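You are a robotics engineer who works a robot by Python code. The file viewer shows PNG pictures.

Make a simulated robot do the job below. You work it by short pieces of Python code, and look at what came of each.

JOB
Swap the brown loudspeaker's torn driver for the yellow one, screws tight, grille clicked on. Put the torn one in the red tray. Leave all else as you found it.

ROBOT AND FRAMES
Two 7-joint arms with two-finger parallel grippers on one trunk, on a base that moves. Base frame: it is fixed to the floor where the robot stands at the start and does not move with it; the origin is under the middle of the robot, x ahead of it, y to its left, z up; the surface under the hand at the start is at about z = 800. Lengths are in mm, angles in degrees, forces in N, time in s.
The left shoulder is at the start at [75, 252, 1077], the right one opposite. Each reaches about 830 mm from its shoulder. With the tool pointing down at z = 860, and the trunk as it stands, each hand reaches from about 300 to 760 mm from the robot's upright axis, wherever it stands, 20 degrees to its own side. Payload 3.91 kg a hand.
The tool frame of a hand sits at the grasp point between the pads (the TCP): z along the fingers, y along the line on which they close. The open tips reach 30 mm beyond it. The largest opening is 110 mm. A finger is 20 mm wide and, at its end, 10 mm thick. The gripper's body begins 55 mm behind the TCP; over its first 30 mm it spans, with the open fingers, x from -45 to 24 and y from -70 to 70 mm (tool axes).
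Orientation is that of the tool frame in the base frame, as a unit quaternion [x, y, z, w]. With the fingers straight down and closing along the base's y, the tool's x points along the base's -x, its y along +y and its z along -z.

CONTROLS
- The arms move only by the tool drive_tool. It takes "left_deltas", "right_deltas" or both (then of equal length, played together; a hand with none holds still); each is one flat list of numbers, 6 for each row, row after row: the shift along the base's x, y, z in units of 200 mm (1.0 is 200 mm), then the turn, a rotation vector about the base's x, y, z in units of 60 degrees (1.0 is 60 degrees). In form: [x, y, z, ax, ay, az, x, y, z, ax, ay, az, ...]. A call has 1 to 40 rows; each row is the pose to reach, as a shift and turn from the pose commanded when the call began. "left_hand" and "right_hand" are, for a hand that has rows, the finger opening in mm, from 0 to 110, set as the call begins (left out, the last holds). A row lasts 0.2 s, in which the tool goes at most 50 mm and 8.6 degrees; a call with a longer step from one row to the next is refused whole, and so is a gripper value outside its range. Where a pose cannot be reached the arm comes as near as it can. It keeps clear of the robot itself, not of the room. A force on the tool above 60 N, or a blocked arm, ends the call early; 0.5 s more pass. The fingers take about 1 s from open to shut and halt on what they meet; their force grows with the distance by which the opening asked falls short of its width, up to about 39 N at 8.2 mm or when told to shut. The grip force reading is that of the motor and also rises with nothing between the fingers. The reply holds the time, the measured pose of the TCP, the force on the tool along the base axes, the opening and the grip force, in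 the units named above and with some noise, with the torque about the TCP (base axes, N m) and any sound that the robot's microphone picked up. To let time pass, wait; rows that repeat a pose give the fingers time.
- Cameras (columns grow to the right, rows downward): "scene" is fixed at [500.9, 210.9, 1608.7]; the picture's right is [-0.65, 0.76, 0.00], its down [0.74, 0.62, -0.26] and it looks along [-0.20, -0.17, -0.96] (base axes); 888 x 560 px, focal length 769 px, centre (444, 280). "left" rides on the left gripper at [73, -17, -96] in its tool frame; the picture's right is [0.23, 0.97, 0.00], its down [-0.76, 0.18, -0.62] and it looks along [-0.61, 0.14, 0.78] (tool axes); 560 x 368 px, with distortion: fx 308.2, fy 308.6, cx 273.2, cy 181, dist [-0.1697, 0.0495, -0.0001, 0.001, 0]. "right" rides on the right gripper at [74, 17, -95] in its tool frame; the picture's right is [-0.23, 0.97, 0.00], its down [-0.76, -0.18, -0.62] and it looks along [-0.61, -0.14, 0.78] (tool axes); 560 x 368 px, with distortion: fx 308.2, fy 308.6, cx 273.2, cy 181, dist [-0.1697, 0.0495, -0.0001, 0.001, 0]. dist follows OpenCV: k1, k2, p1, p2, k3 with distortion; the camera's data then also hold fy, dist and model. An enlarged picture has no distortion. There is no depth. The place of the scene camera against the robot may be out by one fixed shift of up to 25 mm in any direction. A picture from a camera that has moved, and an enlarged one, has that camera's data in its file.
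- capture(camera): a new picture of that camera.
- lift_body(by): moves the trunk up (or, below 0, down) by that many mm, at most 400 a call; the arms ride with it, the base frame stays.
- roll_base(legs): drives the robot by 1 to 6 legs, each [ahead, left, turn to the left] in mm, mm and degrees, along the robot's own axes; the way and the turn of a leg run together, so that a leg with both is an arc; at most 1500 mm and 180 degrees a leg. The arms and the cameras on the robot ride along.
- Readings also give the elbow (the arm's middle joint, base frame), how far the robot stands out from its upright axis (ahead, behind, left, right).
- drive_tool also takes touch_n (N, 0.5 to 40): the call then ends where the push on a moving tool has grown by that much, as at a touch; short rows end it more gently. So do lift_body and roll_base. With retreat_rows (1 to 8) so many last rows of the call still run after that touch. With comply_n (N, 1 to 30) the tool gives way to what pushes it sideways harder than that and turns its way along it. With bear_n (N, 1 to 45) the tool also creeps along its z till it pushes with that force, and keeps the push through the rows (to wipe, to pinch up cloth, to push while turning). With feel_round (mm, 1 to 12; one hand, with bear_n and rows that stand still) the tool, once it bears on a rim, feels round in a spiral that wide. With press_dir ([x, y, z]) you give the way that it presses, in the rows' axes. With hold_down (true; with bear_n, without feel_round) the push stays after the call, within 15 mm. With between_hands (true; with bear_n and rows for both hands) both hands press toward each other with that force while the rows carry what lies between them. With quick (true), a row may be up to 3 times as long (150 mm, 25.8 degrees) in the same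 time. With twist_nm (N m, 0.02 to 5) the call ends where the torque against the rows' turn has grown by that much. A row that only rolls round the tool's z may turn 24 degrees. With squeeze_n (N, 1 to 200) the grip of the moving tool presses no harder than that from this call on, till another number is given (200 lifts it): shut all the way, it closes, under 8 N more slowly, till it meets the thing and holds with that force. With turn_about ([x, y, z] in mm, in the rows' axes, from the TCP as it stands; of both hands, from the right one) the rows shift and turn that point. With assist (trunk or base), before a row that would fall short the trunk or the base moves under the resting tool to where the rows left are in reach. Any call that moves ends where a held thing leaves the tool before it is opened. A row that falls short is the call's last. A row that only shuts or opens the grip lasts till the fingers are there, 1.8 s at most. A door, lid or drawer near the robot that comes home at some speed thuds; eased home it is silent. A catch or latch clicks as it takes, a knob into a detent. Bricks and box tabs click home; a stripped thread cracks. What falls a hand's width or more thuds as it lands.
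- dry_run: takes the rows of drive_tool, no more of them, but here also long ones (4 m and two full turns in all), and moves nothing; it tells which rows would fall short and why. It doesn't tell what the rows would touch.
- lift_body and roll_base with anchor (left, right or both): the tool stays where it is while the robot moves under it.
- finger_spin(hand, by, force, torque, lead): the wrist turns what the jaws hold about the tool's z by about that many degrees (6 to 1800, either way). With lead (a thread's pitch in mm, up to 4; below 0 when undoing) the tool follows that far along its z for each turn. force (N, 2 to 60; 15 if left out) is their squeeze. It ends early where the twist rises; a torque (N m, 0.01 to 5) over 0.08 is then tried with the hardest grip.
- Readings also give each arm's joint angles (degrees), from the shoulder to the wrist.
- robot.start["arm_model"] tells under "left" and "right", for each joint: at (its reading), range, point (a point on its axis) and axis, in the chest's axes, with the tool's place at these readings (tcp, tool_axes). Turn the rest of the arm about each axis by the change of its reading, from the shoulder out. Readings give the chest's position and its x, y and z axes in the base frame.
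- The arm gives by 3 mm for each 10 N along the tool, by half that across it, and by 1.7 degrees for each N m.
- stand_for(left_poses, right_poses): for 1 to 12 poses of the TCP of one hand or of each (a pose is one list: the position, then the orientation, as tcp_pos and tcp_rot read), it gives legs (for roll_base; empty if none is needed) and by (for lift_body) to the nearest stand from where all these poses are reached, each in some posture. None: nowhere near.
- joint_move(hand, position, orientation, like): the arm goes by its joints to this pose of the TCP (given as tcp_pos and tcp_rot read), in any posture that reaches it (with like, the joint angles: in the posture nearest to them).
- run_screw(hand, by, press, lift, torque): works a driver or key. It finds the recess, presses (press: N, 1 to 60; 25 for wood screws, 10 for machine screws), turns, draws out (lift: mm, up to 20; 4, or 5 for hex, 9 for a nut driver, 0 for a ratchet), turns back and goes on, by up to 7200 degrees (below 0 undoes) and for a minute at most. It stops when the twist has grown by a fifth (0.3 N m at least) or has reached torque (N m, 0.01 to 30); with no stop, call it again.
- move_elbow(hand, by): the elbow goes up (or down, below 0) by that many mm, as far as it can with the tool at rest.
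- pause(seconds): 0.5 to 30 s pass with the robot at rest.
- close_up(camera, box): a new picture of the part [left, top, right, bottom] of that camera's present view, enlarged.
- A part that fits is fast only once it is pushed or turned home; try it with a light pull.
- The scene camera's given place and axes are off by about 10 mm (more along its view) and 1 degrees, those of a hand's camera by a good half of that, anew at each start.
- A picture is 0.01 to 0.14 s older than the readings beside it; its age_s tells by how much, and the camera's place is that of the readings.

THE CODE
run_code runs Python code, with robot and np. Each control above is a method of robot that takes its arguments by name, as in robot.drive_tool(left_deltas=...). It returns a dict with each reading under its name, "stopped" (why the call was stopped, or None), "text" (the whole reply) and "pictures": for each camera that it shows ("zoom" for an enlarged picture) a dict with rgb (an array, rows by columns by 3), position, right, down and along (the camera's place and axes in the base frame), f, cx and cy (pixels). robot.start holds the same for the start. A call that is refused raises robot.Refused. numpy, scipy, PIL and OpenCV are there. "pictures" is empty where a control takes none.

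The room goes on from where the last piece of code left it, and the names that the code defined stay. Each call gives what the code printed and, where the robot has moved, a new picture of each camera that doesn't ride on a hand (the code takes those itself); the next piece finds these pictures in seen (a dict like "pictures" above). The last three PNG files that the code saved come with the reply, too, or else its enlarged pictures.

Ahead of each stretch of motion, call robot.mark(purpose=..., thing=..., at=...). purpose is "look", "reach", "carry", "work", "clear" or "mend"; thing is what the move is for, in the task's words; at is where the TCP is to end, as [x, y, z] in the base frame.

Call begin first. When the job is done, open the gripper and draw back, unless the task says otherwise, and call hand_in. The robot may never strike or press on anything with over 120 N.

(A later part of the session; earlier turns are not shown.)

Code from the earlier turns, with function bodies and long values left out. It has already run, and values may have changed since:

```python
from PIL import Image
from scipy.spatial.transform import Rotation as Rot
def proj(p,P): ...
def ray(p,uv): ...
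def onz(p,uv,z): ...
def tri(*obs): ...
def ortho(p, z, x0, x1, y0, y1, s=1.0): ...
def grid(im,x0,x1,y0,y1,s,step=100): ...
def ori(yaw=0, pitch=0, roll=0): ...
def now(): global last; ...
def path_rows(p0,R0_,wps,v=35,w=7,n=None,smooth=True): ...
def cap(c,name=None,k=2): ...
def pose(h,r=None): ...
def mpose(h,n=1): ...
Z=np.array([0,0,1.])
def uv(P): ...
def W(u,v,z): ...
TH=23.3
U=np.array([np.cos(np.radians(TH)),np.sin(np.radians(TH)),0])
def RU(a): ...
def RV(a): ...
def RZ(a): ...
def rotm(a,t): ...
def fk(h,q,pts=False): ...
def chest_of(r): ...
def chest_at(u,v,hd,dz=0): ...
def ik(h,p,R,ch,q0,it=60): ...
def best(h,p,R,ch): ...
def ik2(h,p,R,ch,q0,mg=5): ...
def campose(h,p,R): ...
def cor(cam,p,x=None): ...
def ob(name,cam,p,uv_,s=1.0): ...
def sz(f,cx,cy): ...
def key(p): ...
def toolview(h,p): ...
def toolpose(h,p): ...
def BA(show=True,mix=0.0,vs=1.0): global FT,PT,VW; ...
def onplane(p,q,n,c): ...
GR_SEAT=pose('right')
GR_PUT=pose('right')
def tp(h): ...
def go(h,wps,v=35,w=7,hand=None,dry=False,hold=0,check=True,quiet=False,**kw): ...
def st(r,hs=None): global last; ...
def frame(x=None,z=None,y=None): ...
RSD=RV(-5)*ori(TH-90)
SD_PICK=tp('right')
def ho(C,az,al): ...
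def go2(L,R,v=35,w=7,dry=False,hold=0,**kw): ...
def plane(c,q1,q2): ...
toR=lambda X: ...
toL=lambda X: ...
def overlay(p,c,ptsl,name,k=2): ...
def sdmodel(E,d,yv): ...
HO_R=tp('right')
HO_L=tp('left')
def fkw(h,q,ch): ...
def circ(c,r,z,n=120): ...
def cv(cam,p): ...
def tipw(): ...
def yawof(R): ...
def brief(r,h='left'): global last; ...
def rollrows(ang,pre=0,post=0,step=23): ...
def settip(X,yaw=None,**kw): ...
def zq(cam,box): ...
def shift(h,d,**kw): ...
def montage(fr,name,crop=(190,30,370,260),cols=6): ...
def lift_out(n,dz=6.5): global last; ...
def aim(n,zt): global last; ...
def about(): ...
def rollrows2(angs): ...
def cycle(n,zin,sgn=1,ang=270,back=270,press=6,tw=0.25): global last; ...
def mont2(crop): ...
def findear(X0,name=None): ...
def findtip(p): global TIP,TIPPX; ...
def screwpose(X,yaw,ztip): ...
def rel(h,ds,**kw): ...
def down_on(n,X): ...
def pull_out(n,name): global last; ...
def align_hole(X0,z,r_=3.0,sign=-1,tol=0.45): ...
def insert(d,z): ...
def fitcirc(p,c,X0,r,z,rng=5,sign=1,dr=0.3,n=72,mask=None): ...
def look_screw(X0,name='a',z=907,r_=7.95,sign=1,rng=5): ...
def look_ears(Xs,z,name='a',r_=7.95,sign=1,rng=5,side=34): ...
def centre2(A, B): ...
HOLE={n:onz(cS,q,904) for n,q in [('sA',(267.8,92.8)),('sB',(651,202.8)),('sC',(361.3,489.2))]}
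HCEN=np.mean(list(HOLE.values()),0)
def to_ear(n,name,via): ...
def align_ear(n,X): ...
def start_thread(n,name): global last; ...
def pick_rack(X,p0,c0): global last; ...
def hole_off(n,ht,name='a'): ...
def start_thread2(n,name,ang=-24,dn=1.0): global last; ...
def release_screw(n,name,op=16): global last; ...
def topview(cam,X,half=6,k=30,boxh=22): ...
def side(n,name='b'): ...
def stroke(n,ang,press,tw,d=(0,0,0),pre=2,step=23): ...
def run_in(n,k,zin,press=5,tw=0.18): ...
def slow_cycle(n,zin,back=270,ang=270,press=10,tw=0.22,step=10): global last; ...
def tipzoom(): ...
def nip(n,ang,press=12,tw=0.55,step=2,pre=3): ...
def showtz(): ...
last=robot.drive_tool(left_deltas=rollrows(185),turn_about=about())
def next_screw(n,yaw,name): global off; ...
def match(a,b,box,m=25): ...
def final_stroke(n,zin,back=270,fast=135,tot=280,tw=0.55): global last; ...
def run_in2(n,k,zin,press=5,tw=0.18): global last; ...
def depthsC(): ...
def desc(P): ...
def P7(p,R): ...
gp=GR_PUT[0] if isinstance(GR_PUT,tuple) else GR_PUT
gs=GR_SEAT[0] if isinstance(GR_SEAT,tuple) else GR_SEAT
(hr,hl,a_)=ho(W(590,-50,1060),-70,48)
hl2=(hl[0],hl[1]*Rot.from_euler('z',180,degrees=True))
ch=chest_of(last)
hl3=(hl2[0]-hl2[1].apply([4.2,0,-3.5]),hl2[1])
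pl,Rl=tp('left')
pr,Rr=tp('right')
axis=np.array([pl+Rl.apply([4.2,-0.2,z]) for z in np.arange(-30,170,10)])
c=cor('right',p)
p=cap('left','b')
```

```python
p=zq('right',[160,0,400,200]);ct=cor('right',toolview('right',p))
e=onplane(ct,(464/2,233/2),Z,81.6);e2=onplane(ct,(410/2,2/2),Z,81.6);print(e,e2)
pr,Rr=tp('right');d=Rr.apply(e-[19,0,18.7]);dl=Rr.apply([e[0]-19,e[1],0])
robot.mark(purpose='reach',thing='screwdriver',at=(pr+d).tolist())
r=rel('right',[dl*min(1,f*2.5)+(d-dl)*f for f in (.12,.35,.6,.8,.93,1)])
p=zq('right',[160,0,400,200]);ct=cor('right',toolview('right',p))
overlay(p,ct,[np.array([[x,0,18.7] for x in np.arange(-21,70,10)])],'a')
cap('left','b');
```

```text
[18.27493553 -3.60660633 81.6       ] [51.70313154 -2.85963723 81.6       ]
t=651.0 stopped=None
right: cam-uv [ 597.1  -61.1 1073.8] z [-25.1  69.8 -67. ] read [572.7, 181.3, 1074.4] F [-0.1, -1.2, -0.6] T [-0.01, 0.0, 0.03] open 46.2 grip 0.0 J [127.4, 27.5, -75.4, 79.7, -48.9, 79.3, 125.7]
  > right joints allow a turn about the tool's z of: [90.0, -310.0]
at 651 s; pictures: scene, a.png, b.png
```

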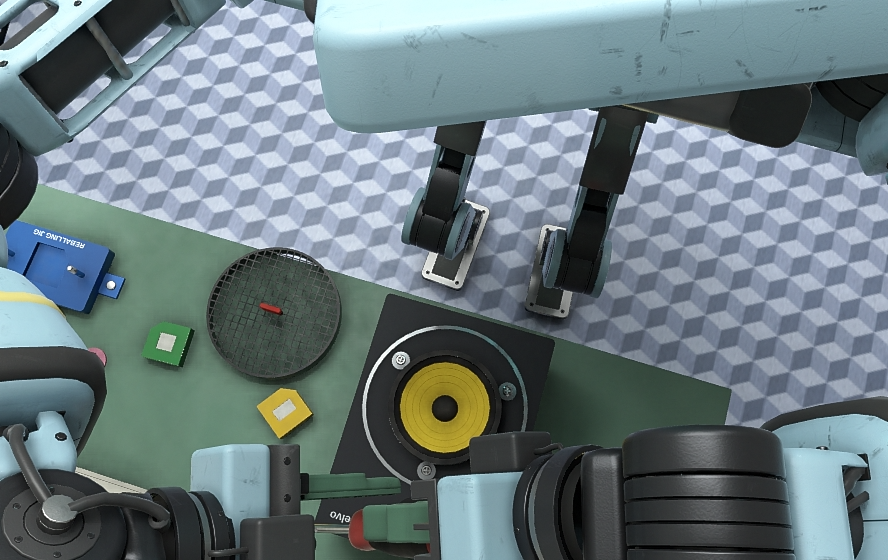

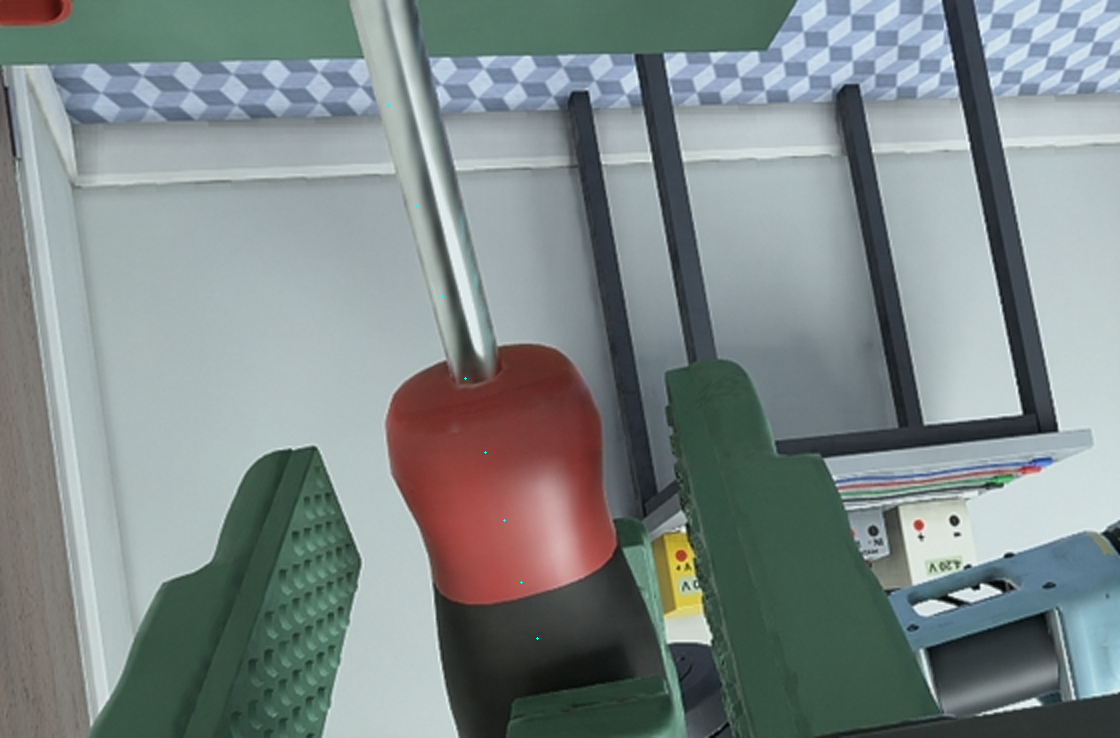

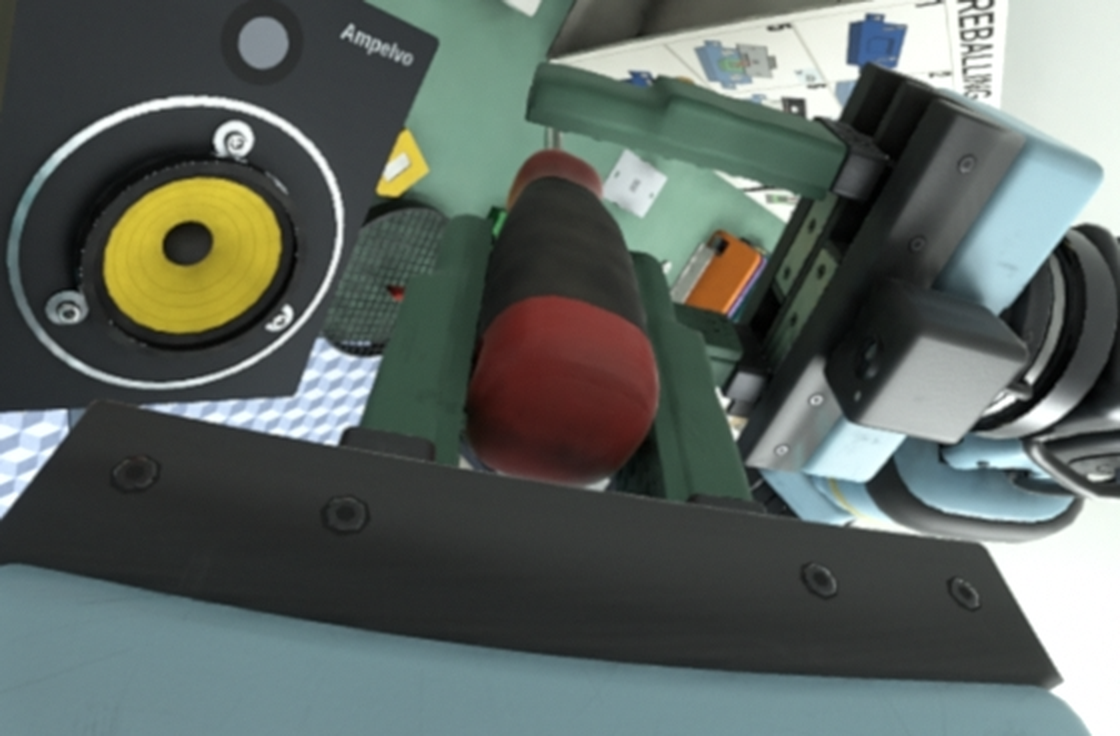

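```python
pr,Rr=tp('right');d=Rr.apply([0,0.7,0.3])
r=robot.drive_tool(right_deltas=[float(x) for x in d/200]+[0,0,0]+([float(x) for x in d/200]+[0,0,0])*2,right_hand=0,squeeze_n=200);st(r)
p=zq('right',[160,0,400,200]);ct=cor('right',toolview('right',p))
overlay(p,ct,[np.array([[x,0,18.7] for x in np.arange(-21,70,10)])],'a')
cap('left','b');
pl,Rl=tp('left');pr,Rr=tp('right');print(Rr.inv().apply(pl+Rl.apply([4.2,0,48.5])-pr))
ch=chest_of(last)
for du in (0,15,25,35,50):
    c2=(ch[0]+U*du,ch[1]);o=[]
    for P,R_,q0 in [(W(811,-148.7,832),RSD,[120,25,-95,30,-90,80,-30]),(W(806,-148.7,880),RSD,[120,25,-95,30,-90,80,-30]),(gp,ori(TH-90),[110,50,-80,120,-90,90,0]),(gp+[0,0,125],ori(TH-90),[110,50,-80,120,-90,90,0]),(gs,ori(TH-90),[127,20,-86,115,-77,90,0])]:
        q,e_=ik2('right',P,R_,c2,np.array(q0,float));o.append((int(q[3]),int(q[5]),round(float(e_),1)))
    print(du,o)
```

```text
t=652.2 stopped=None
left: cam-uv [ 575.9  -19.7 1096.5] z [ 23.8 -62.7 -74.2] read [538.2, 209.5, 1098.9] F [0.9, 1.6, -0.8] T [0.04, -0.02, 0.08] open 29.1 grip 39.2 J [127.1, 29.6, -66.8, 103.4, 95.7, -72.0, -82.7]
right: cam-uv [ 596.8  -62.1 1074.9] z [-25.4  69.8 -66.9] read [573.1, 181.0, 1075.1] F [-2.1, -1.6, -1.3] T [0.05, -0.01, 0.04] open 26.6 grip 39.1 J [127.3, 27.6, -75.4, 80.0, -48.9, 79.3, 125.7]
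  > right joints allow a turn about the tool's z of: [90.0, -310.0]
[ 0.97865695  0.52304345 20.40629149]
0 [(10, 76, 19.6), (10, 82, 14.7), (134, 83, 0.0), (131, 92, 0.0), (106, 86, 0.0)]
15 [(10, 79, 8.9), (10, 84, 4.0), (137, 84, 0.0), (134, 93, 0.0), (109, 85, 0.0)]
25 [(11, 80, 1.8), (23, 84, 0.0), (138, 83, 1.4), (136, 93, 0.0), (110, 85, 0.0)]
35 [(28, 80, 0.0), (34, 83, 0.0), (138, 79, 8.5), (138, 93, 0.0), (112, 85, 0.0)]
50 [(40, 80, 0.0), (45, 83, 0.0), (138, 74, 19.2), (138, 92, 7.2), (115, 85, 0.0)]
at 652 s; pictures: scene, a.png, b.png
```

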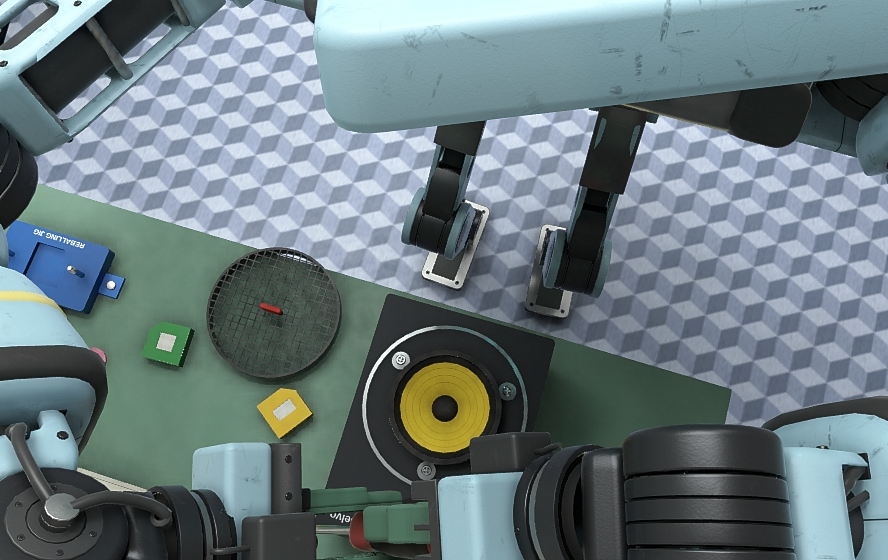

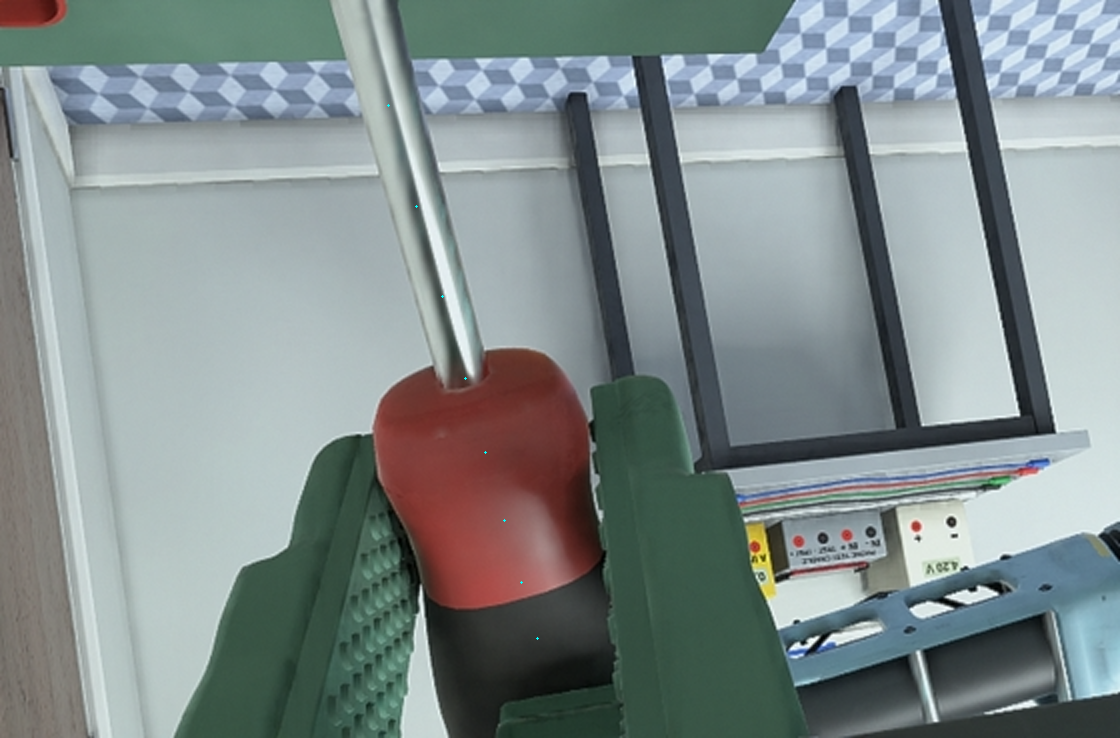

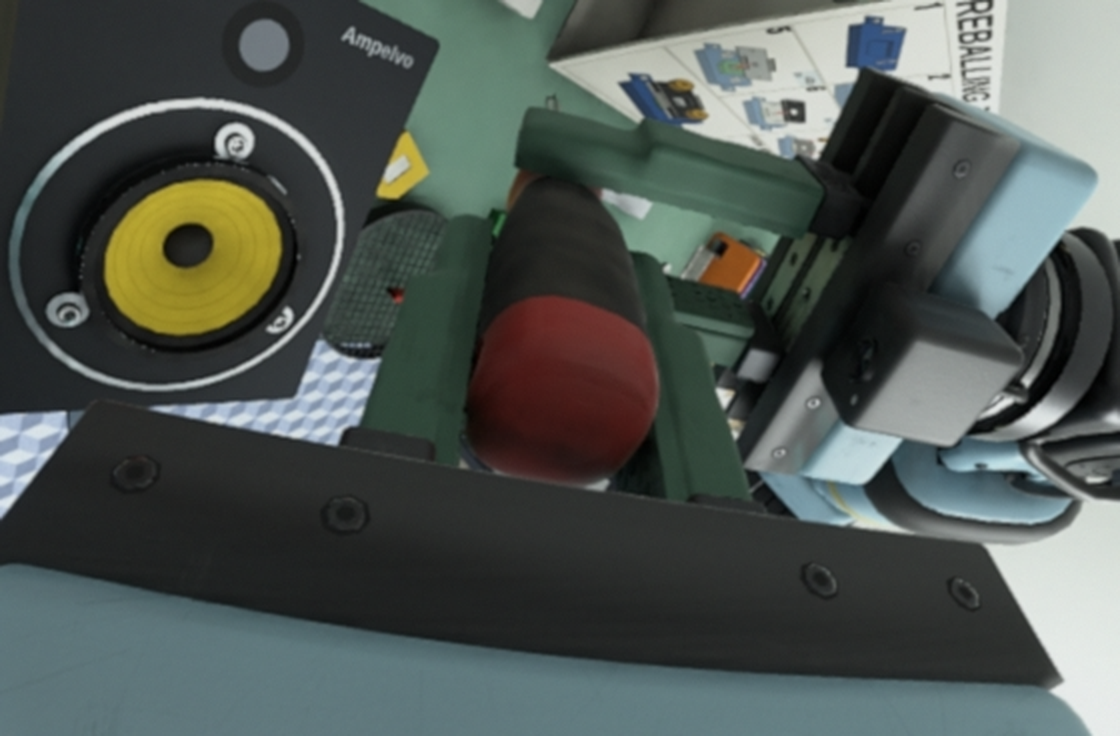

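```python
p=zq('left',[235,35,345,110]);ct=cor('left',toolview('left',p))
pts=[np.array([[17.5,y,38.5] for y in (0,-5,-10,-15)]),np.array([[27.5,y,38.5] for y in (0,-5,-10,-15)])]
overlay(p,ct,pts,'a')
```

```text
at 652 s; pictures: a.png
```

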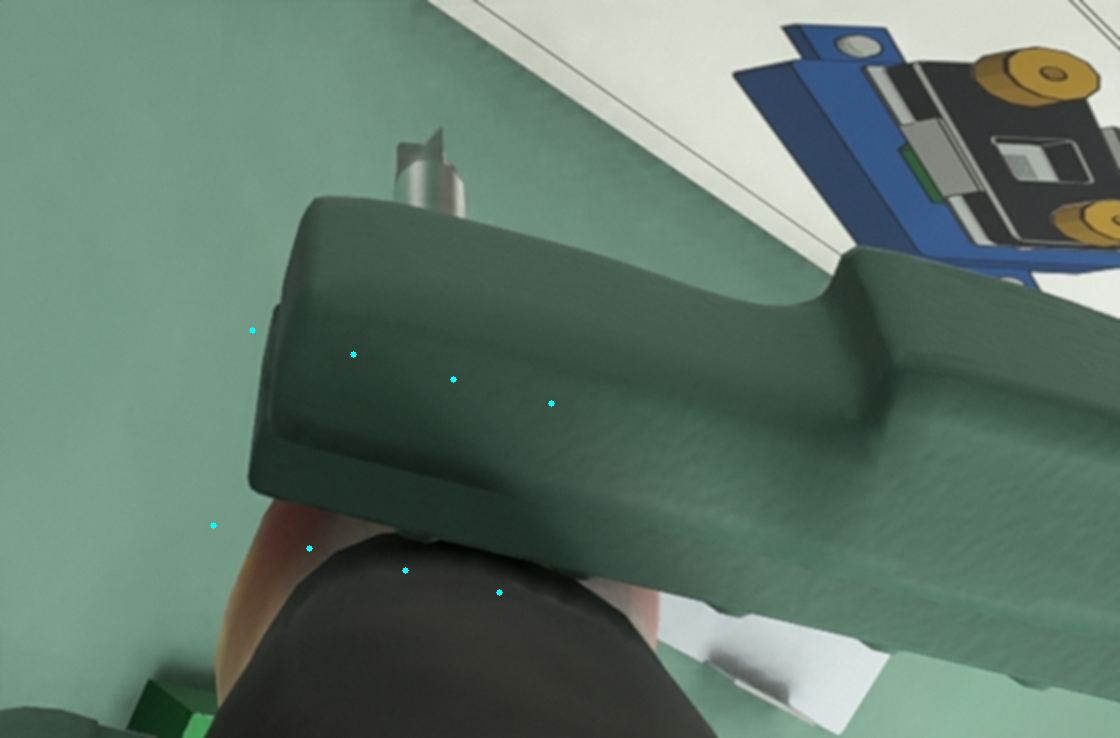

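```python
pl,Rl=tp('left');zl=Rl.apply([0,0,1])
robot.mark(purpose='clear',thing='screwdriver',at=(pl-80*zl).tolist())
r=rel('left',[-zl*k for k in (0,0,0,6,22,44,66,80)],left_hand=52);st(r,'right')
p=zq('right',[160,0,400,200]);ct=cor('right',toolview('right',p))
overlay(p,ct,[np.array([[x,0,18.7] for x in np.arange(-21,70,10)])],'a')
pl,Rl=tp('left')
LW=[(W(520,90,1150),None),(W(470,215,1110),ori(-140))]
RWp=[(W(630,-105,1045),ho(np.zeros(3),5,22)[0][1]),(W(700,-140,975),ho(np.zeros(3),78,3)[0][1]),(W(773,-149,890),RSD)]
go2(LW,RWp,w=8,dry=True);
```

```text
t=654.6 stopped=None
left: cam-uv [ 554.5   30.5 1156.8] z [ 23.2 -62.9 -74.2] read [499.4, 247.0, 1156.8] F [-0.3, 0.1, 0.2] T [0.03, -0.01, -0.02] open 52.0 grip 0.1 J [131.2, 34.8, -60.6, 103.6, 103.7, -79.3, -85.0]
  > left joints allow a turn about the tool's z of: [90.0, -270.0]
t=654.6 stopped=None
right: cam-uv [ 596.3  -60.6 1074.2] z [-25.1  69.9 -66.9] read [573.6, 181.4, 1075.1] F [-0.1, -0.1, -0.9] T [-0.01, -0.01, 0.0] open 26.5 grip 38.9 J [127.3, 27.6, -75.4, 79.9, -49.0, 79.2, 125.8]
  > left joints allow a turn about the tool's z of: [90.0, -270.0]
every row is in reach
at 655 s; pictures: scene, a.png
```

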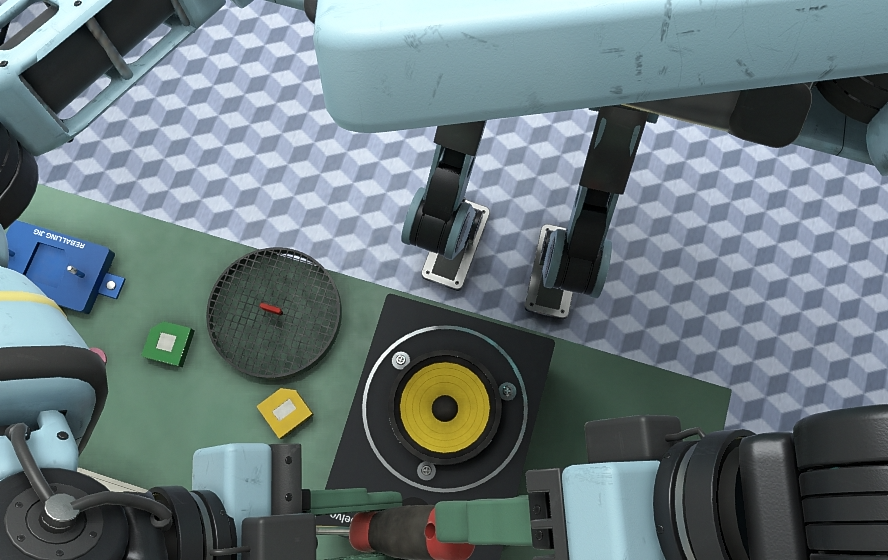

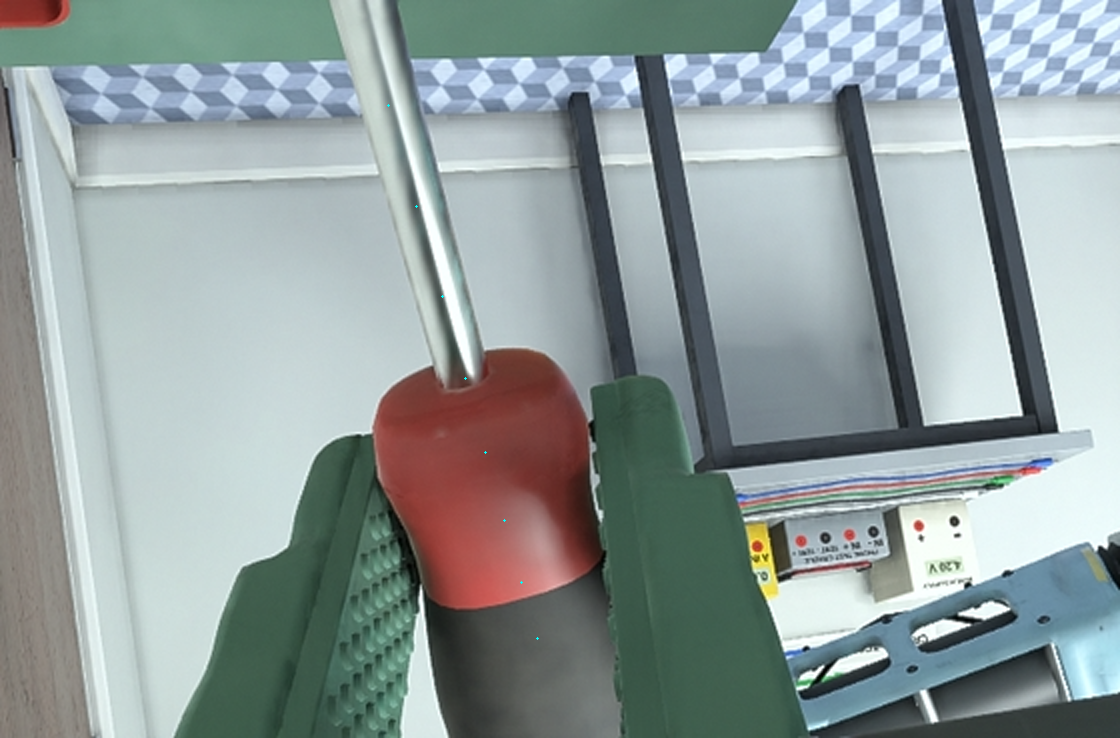

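```python
print({k:uv(v).round(0).tolist() for k,v in PT.items()})
RWp[-1]=(W(770,-149,915),RSD)
robot.mark(purpose='carry',thing='screwdriver',at=W(801,-149,832).tolist())
r=go2(LW,RWp,w=8)
p=cap('right','a')
```

```text
{'bhole': [717.0, -125.0, 807.0], 'e1': [478.0, 78.0, 843.0], 'e2': [460.0, 176.0, 843.0], 'e3': [553.0, 142.0, 843.0], 'easel': [642.0, -286.0, 805.0], 'entry': [816.0, -130.0, 813.0], 'green': [500.0, -332.0, 811.0], 'hole1': [676.0, -227.0, 814.0], 'hole2': [676.0, -197.0, 814.0], 'hole3': [676.0, -167.0, 814.0], 'pin': [459.0, -413.0, 805.0], 'red': [762.0, -45.0, 812.0], 'sA': [460.0, -85.0, 911.0], 'sB': [461.0, 13.0, 914.0], 'sC': [546.0, -36.0, 911.0], 'sdtip': [814.0, -28.0, 806.0], 'stencil': [591.0, -505.0, 784.0], 'tab': [489.0, -36.0, 936.0], 'tweeter': [587.0, -36.0, 904.0], 'yellow': [530.0, -192.0, 811.0]}
t=659.6 stopped=None
left: cam-uv [ 470.6  214.4 1110.6] z [  -0.2    0.3 -100. ] read [350.4, 381.9, 1111.0] F [-0.6, 0.4, -0.3] T [-0.01, 0.05, -0.05] open 52.0 grip 0.0 J [148.0, 51.3, -79.2, 112.7, 118.9, -111.3, -94.5]
right: cam-uv [ 772.1 -149.   914. ] z [  8.8  -0.2 -99.6] read [767.8, 168.5, 915.4] F [0.3, 0.0, 0.2] T [0.01, -0.04, 0.01] open 26.6 grip 39.1 J [128.0, 3.8, -100.5, 33.8, -80.8, 85.4, -60.6]
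  > left joints allow a turn about the tool's z of: [80.0, -270.0]
  > right joints allow a turn about the tool's z of: [230.0, -110.0]
at 660 s; pictures: scene, a.png
```

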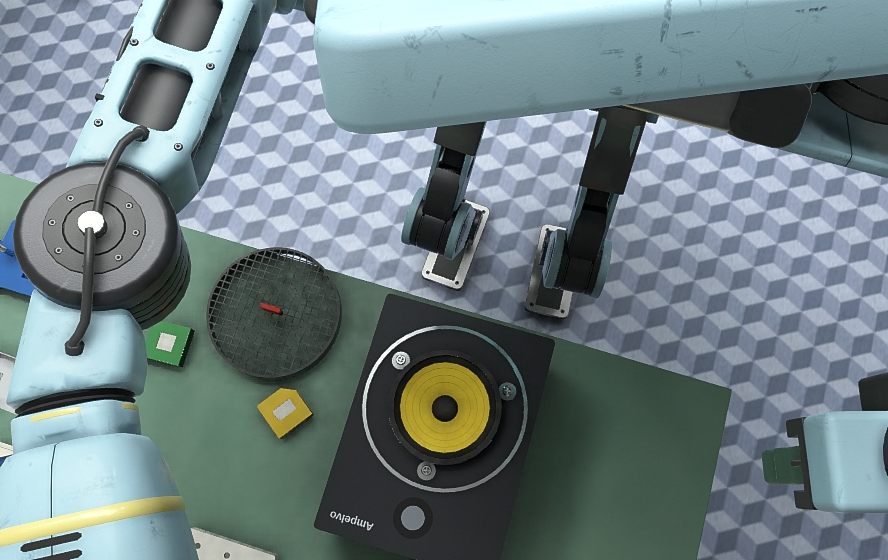

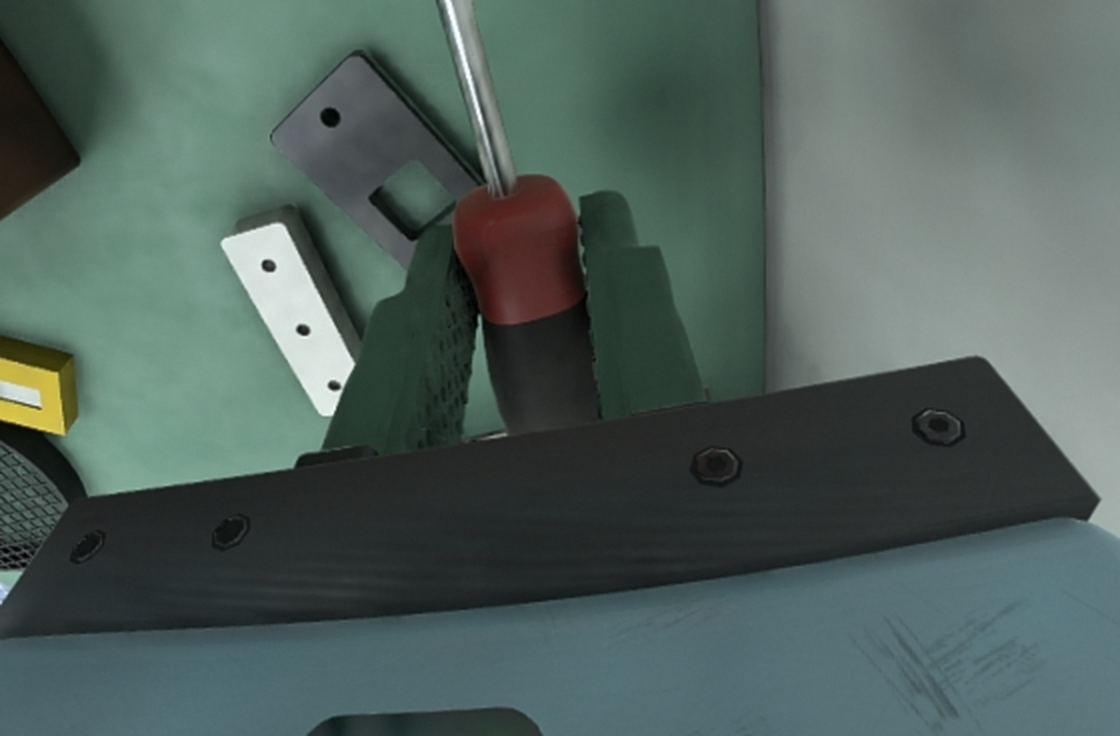

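```python
r=robot.roll_base(legs=[[24,0,0]]);st(r,'right');print(r['robot x, y, heading'])
p=cap('right');c=cor('right',p)
foot=[W(u,v,800) for u in (790,820) for v in np.arange(-231,-128,10)]+[W(805,v,800) for v in np.arange(-120,-25,10)]
overlay(p,c,[np.array(foot),np.array([W(864,v,800) for v in range(-250,0,20)])],'a')
go('right',[(W(801,-149,880),RSD),(W(803,-149,830),RSD)],dry=True);
```

```text
t=660.7 stopped=None
right: cam-uv [ 796.5 -150.   913.7] z [  8.5  -0.3 -99.6] read [789.9, 179.0, 914.3] F [0.4, 0.8, 0.6] T [0.01, 0.02, -0.01] open 26.6 grip 38.7 J [128.0, 3.7, -100.5, 33.6, -80.8, 85.4, -60.5]
[94.4, 8.1, 23.4]
every row is in reach
at 661 s; pictures: scene, a.png
```

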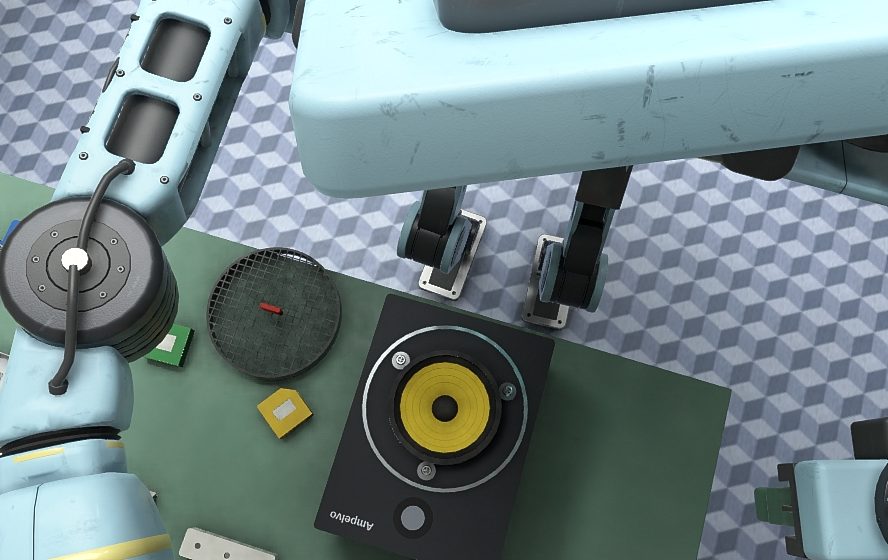

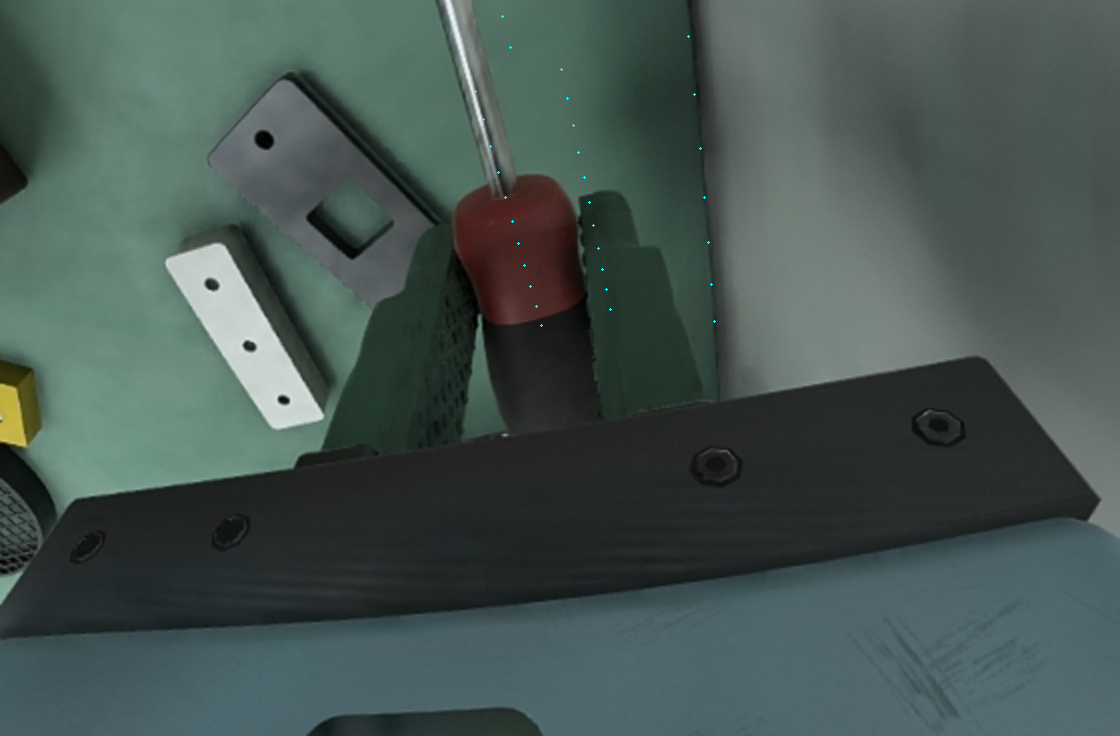

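```python
r=go('right',[(W(802,-149,880),RSD),(W(803.5,-149,841),RSD)],v=18)
r=rel('right',[[0,0,-k] for k in np.arange(2,15,1.5)],touch_n=2.5)
p=cap('right','a')
```

```text
t=662.4 stopped=None
right: cam-uv [ 802.7 -148.2  839.8] z [  8.7  -0.2 -99.6] read [796.1, 181.2, 842.2] F [-0.2, 0.3, 0.0] T [0.02, -0.02, 0.03] open 26.6 grip 38.5 J [120.7, 0.1, -101.4, 25.8, -82.5, 79.7, -64.3]
  > right joints allow a turn about the tool's z of: [230.0, -100.0]
t=664.7 stopped=stopped in row 9 (right hand): the force on the tool changed by as much as was asked; the commanded pose now lies on the row's line, as far along as the tool got
right: cam-uv [ 801.2 -148.8  831.7] z [  8.6  -0.4 -99.6] read [795.8, 180.9, 832.2] F [0.8, 0.2, 0.4] T [-0.01, 0.04, -0.02] open 26.5 grip 39.6 J [119.7, -0.5, -101.5, 24.5, -82.7, 79.0, -64.9]
  > right joints allow a turn about the tool's z of: [230.0, -100.0]
at 665 s; pictures: scene, a.png
```

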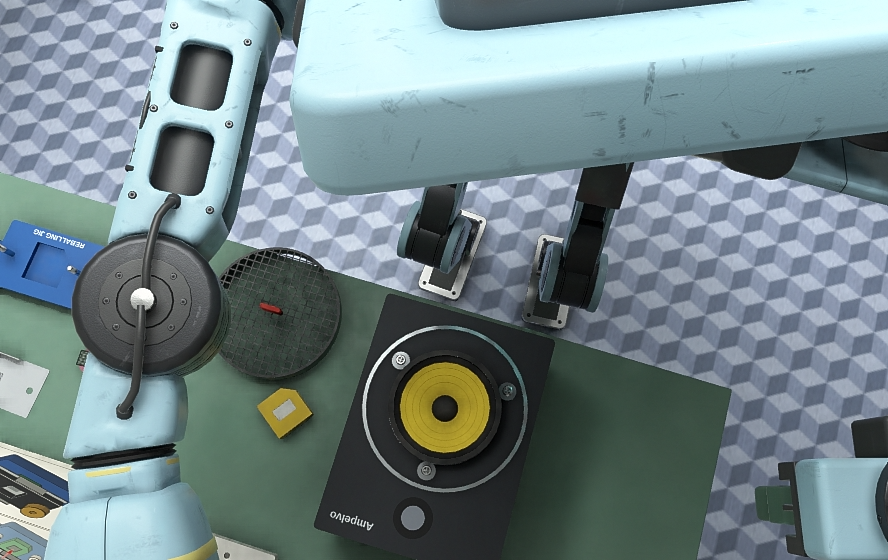

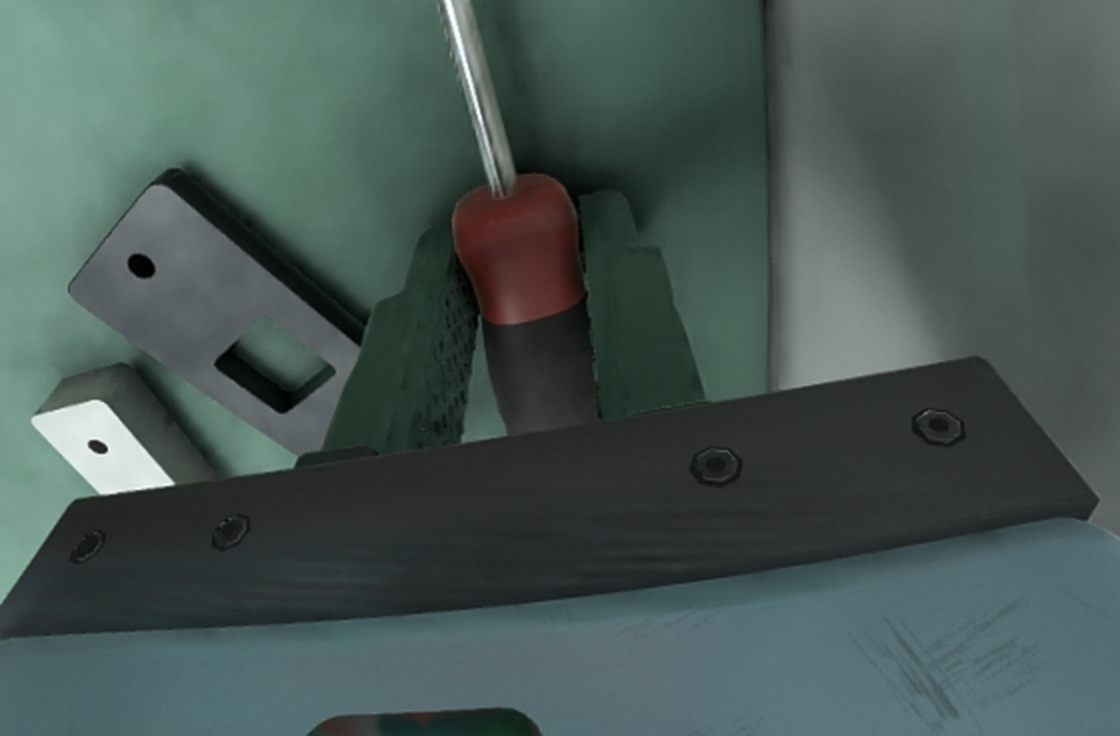

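```python
robot.mark(purpose='clear',thing='screwdriver',at=W(798,-149,880).tolist())
r=rel('right',[[0,0,0.5],[0,0,1],[0,0,1],[0,0,1]]+[Z*k-U*k*0.06 for k in (6,18,34,48)],right_hand=42)
p=cap('right','a');c=cor('right',p)
a=topview('scene',np.r_[gp[:2],832],half=20,k=12,boxh=30);Image.fromarray(a).save('b.png')
wps=[(W(740,-170,930),RSD),(W(500,-230,930),ori(TH-90)),(gp+[0,0,45],ori(TH-90)),(gp,None),(gp+[0,0,125],None),(gs+[0,0,25],None),(gs,None)]
go('right',wps,dry=True);
```

```text
t=667.0 stopped=None
right: cam-uv [ 798.9 -148.7  880.2] z [  8.6  -0.3 -99.6] read [793.7, 180.3, 879.4] F [-0.8, -0.4, -0.1] T [0.01, 0.02, -0.03] open 41.6 grip 0.0 J [124.5, 2.2, -100.6, 30.3, -82.1, 82.7, -62.1]
  > right joints allow a turn about the tool's z of: [230.0, -110.0]
every row is in reach
at 667 s; pictures: scene, a.png, b.png
```

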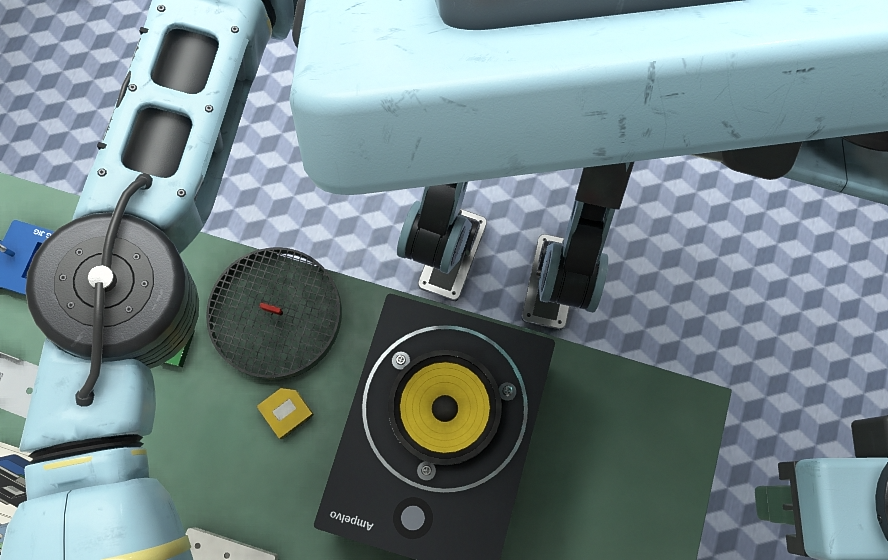

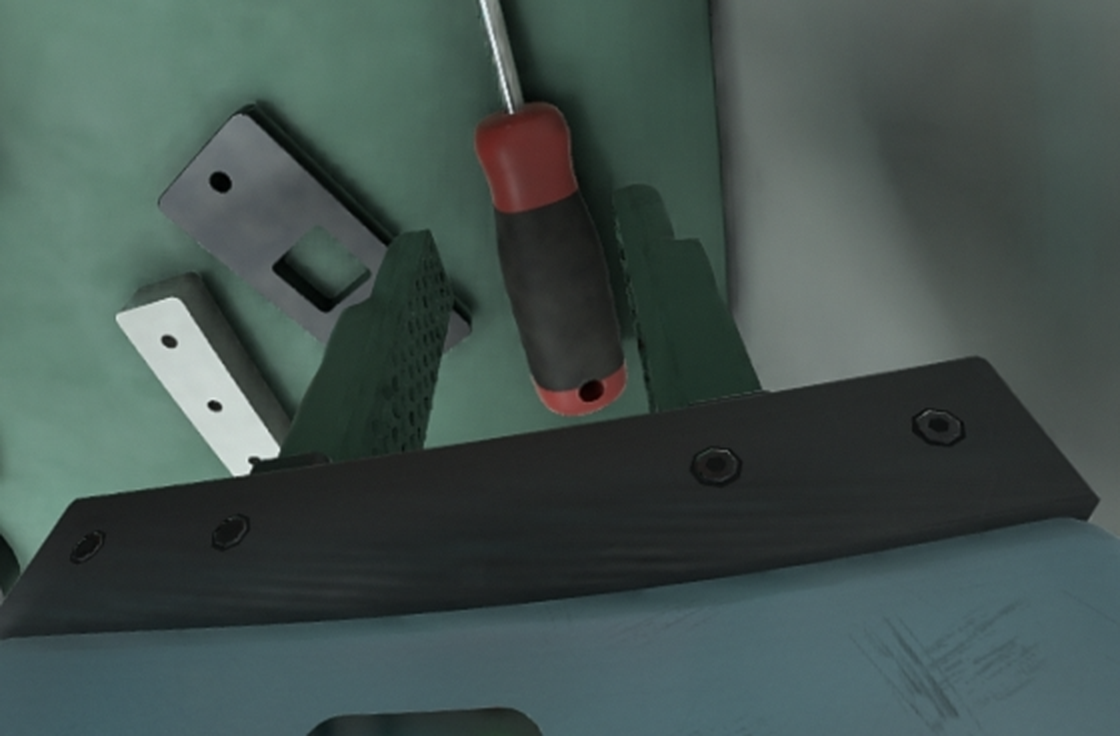

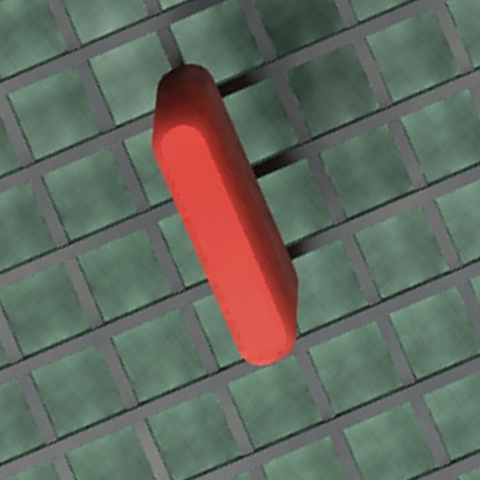

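```python
Image.fromarray(np.hstack([topview('scene',np.r_[HOLE[n][:2],911],half=10,k=18) for n in ('sA','sB','sC')])).save('c.png')
ps=zq('scene',[300,310,590,505]);cs=cor('scene',ps)
RC,s=fitcirc(ps,cs,HCEN,73.8,906,sign=1,rng=4);print('ring',uv(RC),s)
TAB=np.r_[gp[:2]+[-1.3,-0.4],832];Rg=ori(24.2-90)
robot.mark(purpose='reach',thing='grille',at=np.r_[TAB[:2],852.8].tolist())
r=go('right',[(W(760,-155,915),RSD),(W(620,-185,925),Rg),(W(470,-232,915),Rg),(np.r_[TAB[:2],890],Rg),(np.r_[TAB[:2],872],Rg)],hand=24)
p=zq('right',[190,30,340,160]);c=cor('right',p)
tabo=np.array([TAB+Rg.apply([x,y,0]) for x in (-8,0,8) for y in (-2.5,2.5)]+[TAB+Rg.apply([x,0,0]) for x in (-11,11)])
overlay(p,c,[tabo],'a');cap('right','b');
```

```text
ring [487.9 -35.  906. ] 1.554934442943034
t=670.1 stopped=None
right: cam-uv [ 438.2 -236.   871. ] z [   0.4    0.1 -100. ] read [495.3, -42.6, 872.0] F [1.0, -0.4, 0.2] T [0.0, 0.0, 0.02] open 23.5 grip 0.1 J [133.3, 54.7, -104.6, 139.8, -89.8, 81.5, -6.7]
  > right joints allow a turn about the tool's z of: [180.0, -160.0]
at 670 s; pictures: scene, c.png, a.png, b.png
```

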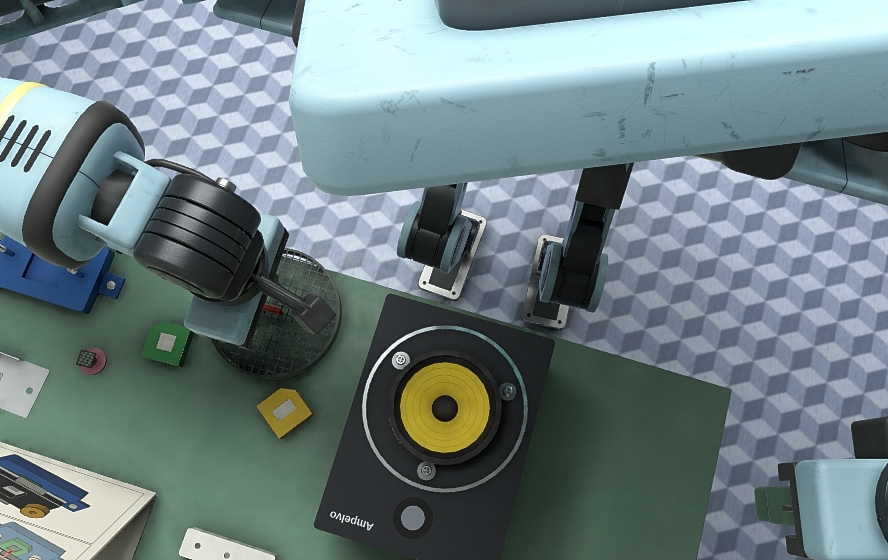

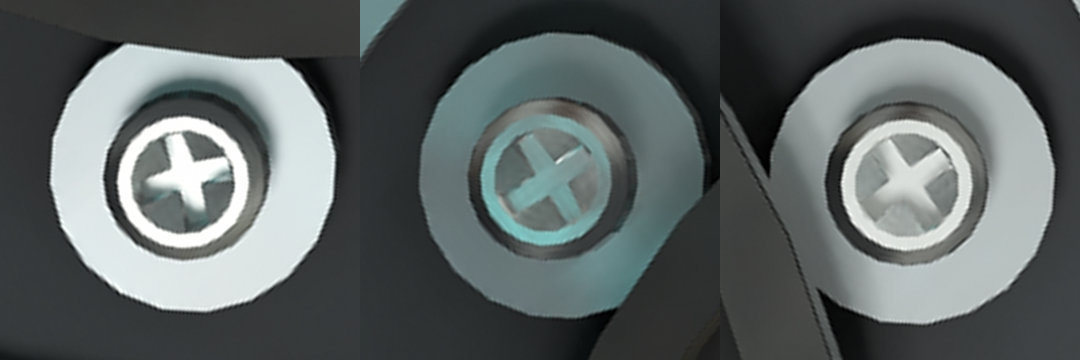

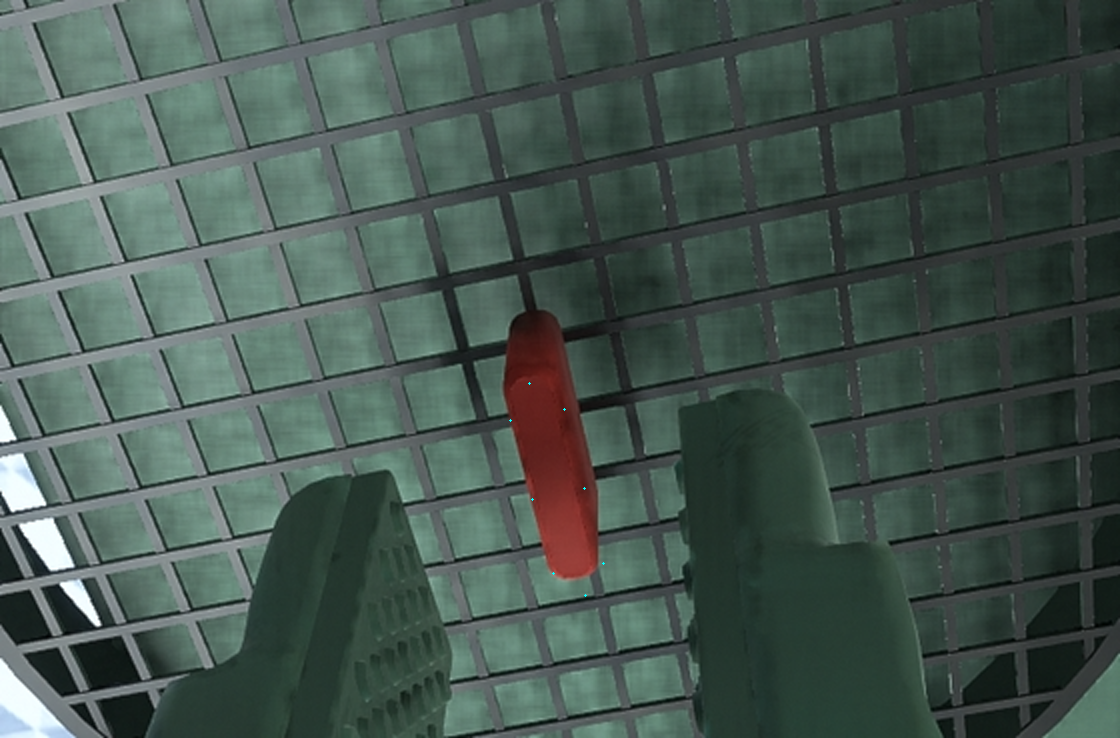

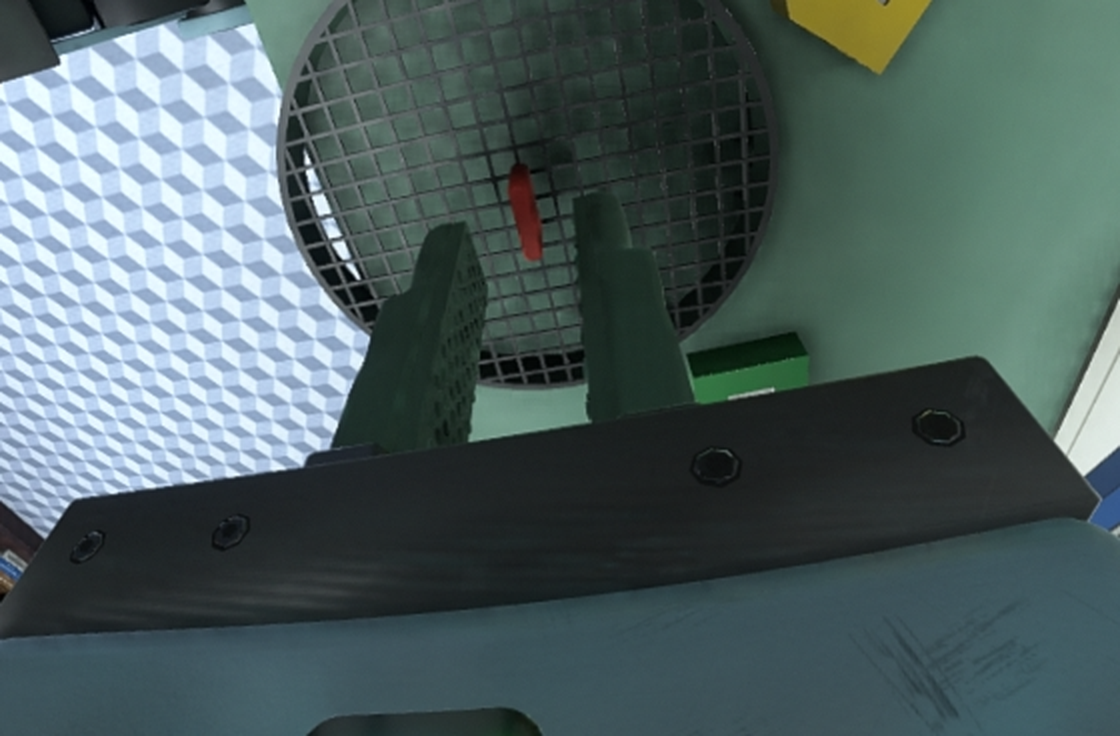

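```python
X=onz(c,(552/2,477/2),831);pp,R=tp('right');d=np.r_[X[:2],851]-pp;print(uv(d))
r=rel('right',[np.r_[0.8*d[:2],d[2]*f] for f in (.2,.45,.7,.88,1)],touch_n=3)
p=zq('right',[190,30,340,160]);ct=cor('right',toolview('right',p))
overlay(p,ct,[np.array([[x,y,20] for x in (-8,0,8) for y in (-2.5,2.5)])],'a')
r=robot.drive_tool(right_deltas=[0]*6,right_hand=0,squeeze_n=200);st(r,'right')
p=zq('right',[190,30,340,160]);ct=cor('right',toolview('right',p))
overlay(p,ct,[np.array([[x,y,20] for x in (-8,0,8) for y in (-2.5,2.5)])],'b')
```

```text
[ -0.6   1.1 -20. ]
t=671.6 stopped=None
right: cam-uv [ 437.7 -235.9  851. ] z [   0.3    0.2 -100. ] read [494.8, -41.4, 850.4] F [0.2, 0.3, 0.5] T [-0.02, -0.01, 0.01] open 23.5 grip 0.0 J [131.0, 53.9, -107.1, 139.5, -93.9, 79.5, -5.8]
  > right joints allow a turn about the tool's z of: [170.0, -160.0]
t=672.1 stopped=None
right: cam-uv [ 437.7 -235.9  850.9] z [   0.3    0.2 -100. ] read [494.8, -41.5, 850.3] F [-0.2, 0.4, 0.6] T [-0.02, 0.0, -0.04] open 4.2 grip 39.2 J [130.9, 53.9, -107.1, 139.5, -93.9, 79.6, -5.7]
  > right joints allow a turn about the tool's z of: [170.0, -160.0]
at 672 s; pictures: scene, a.png, b.png
```

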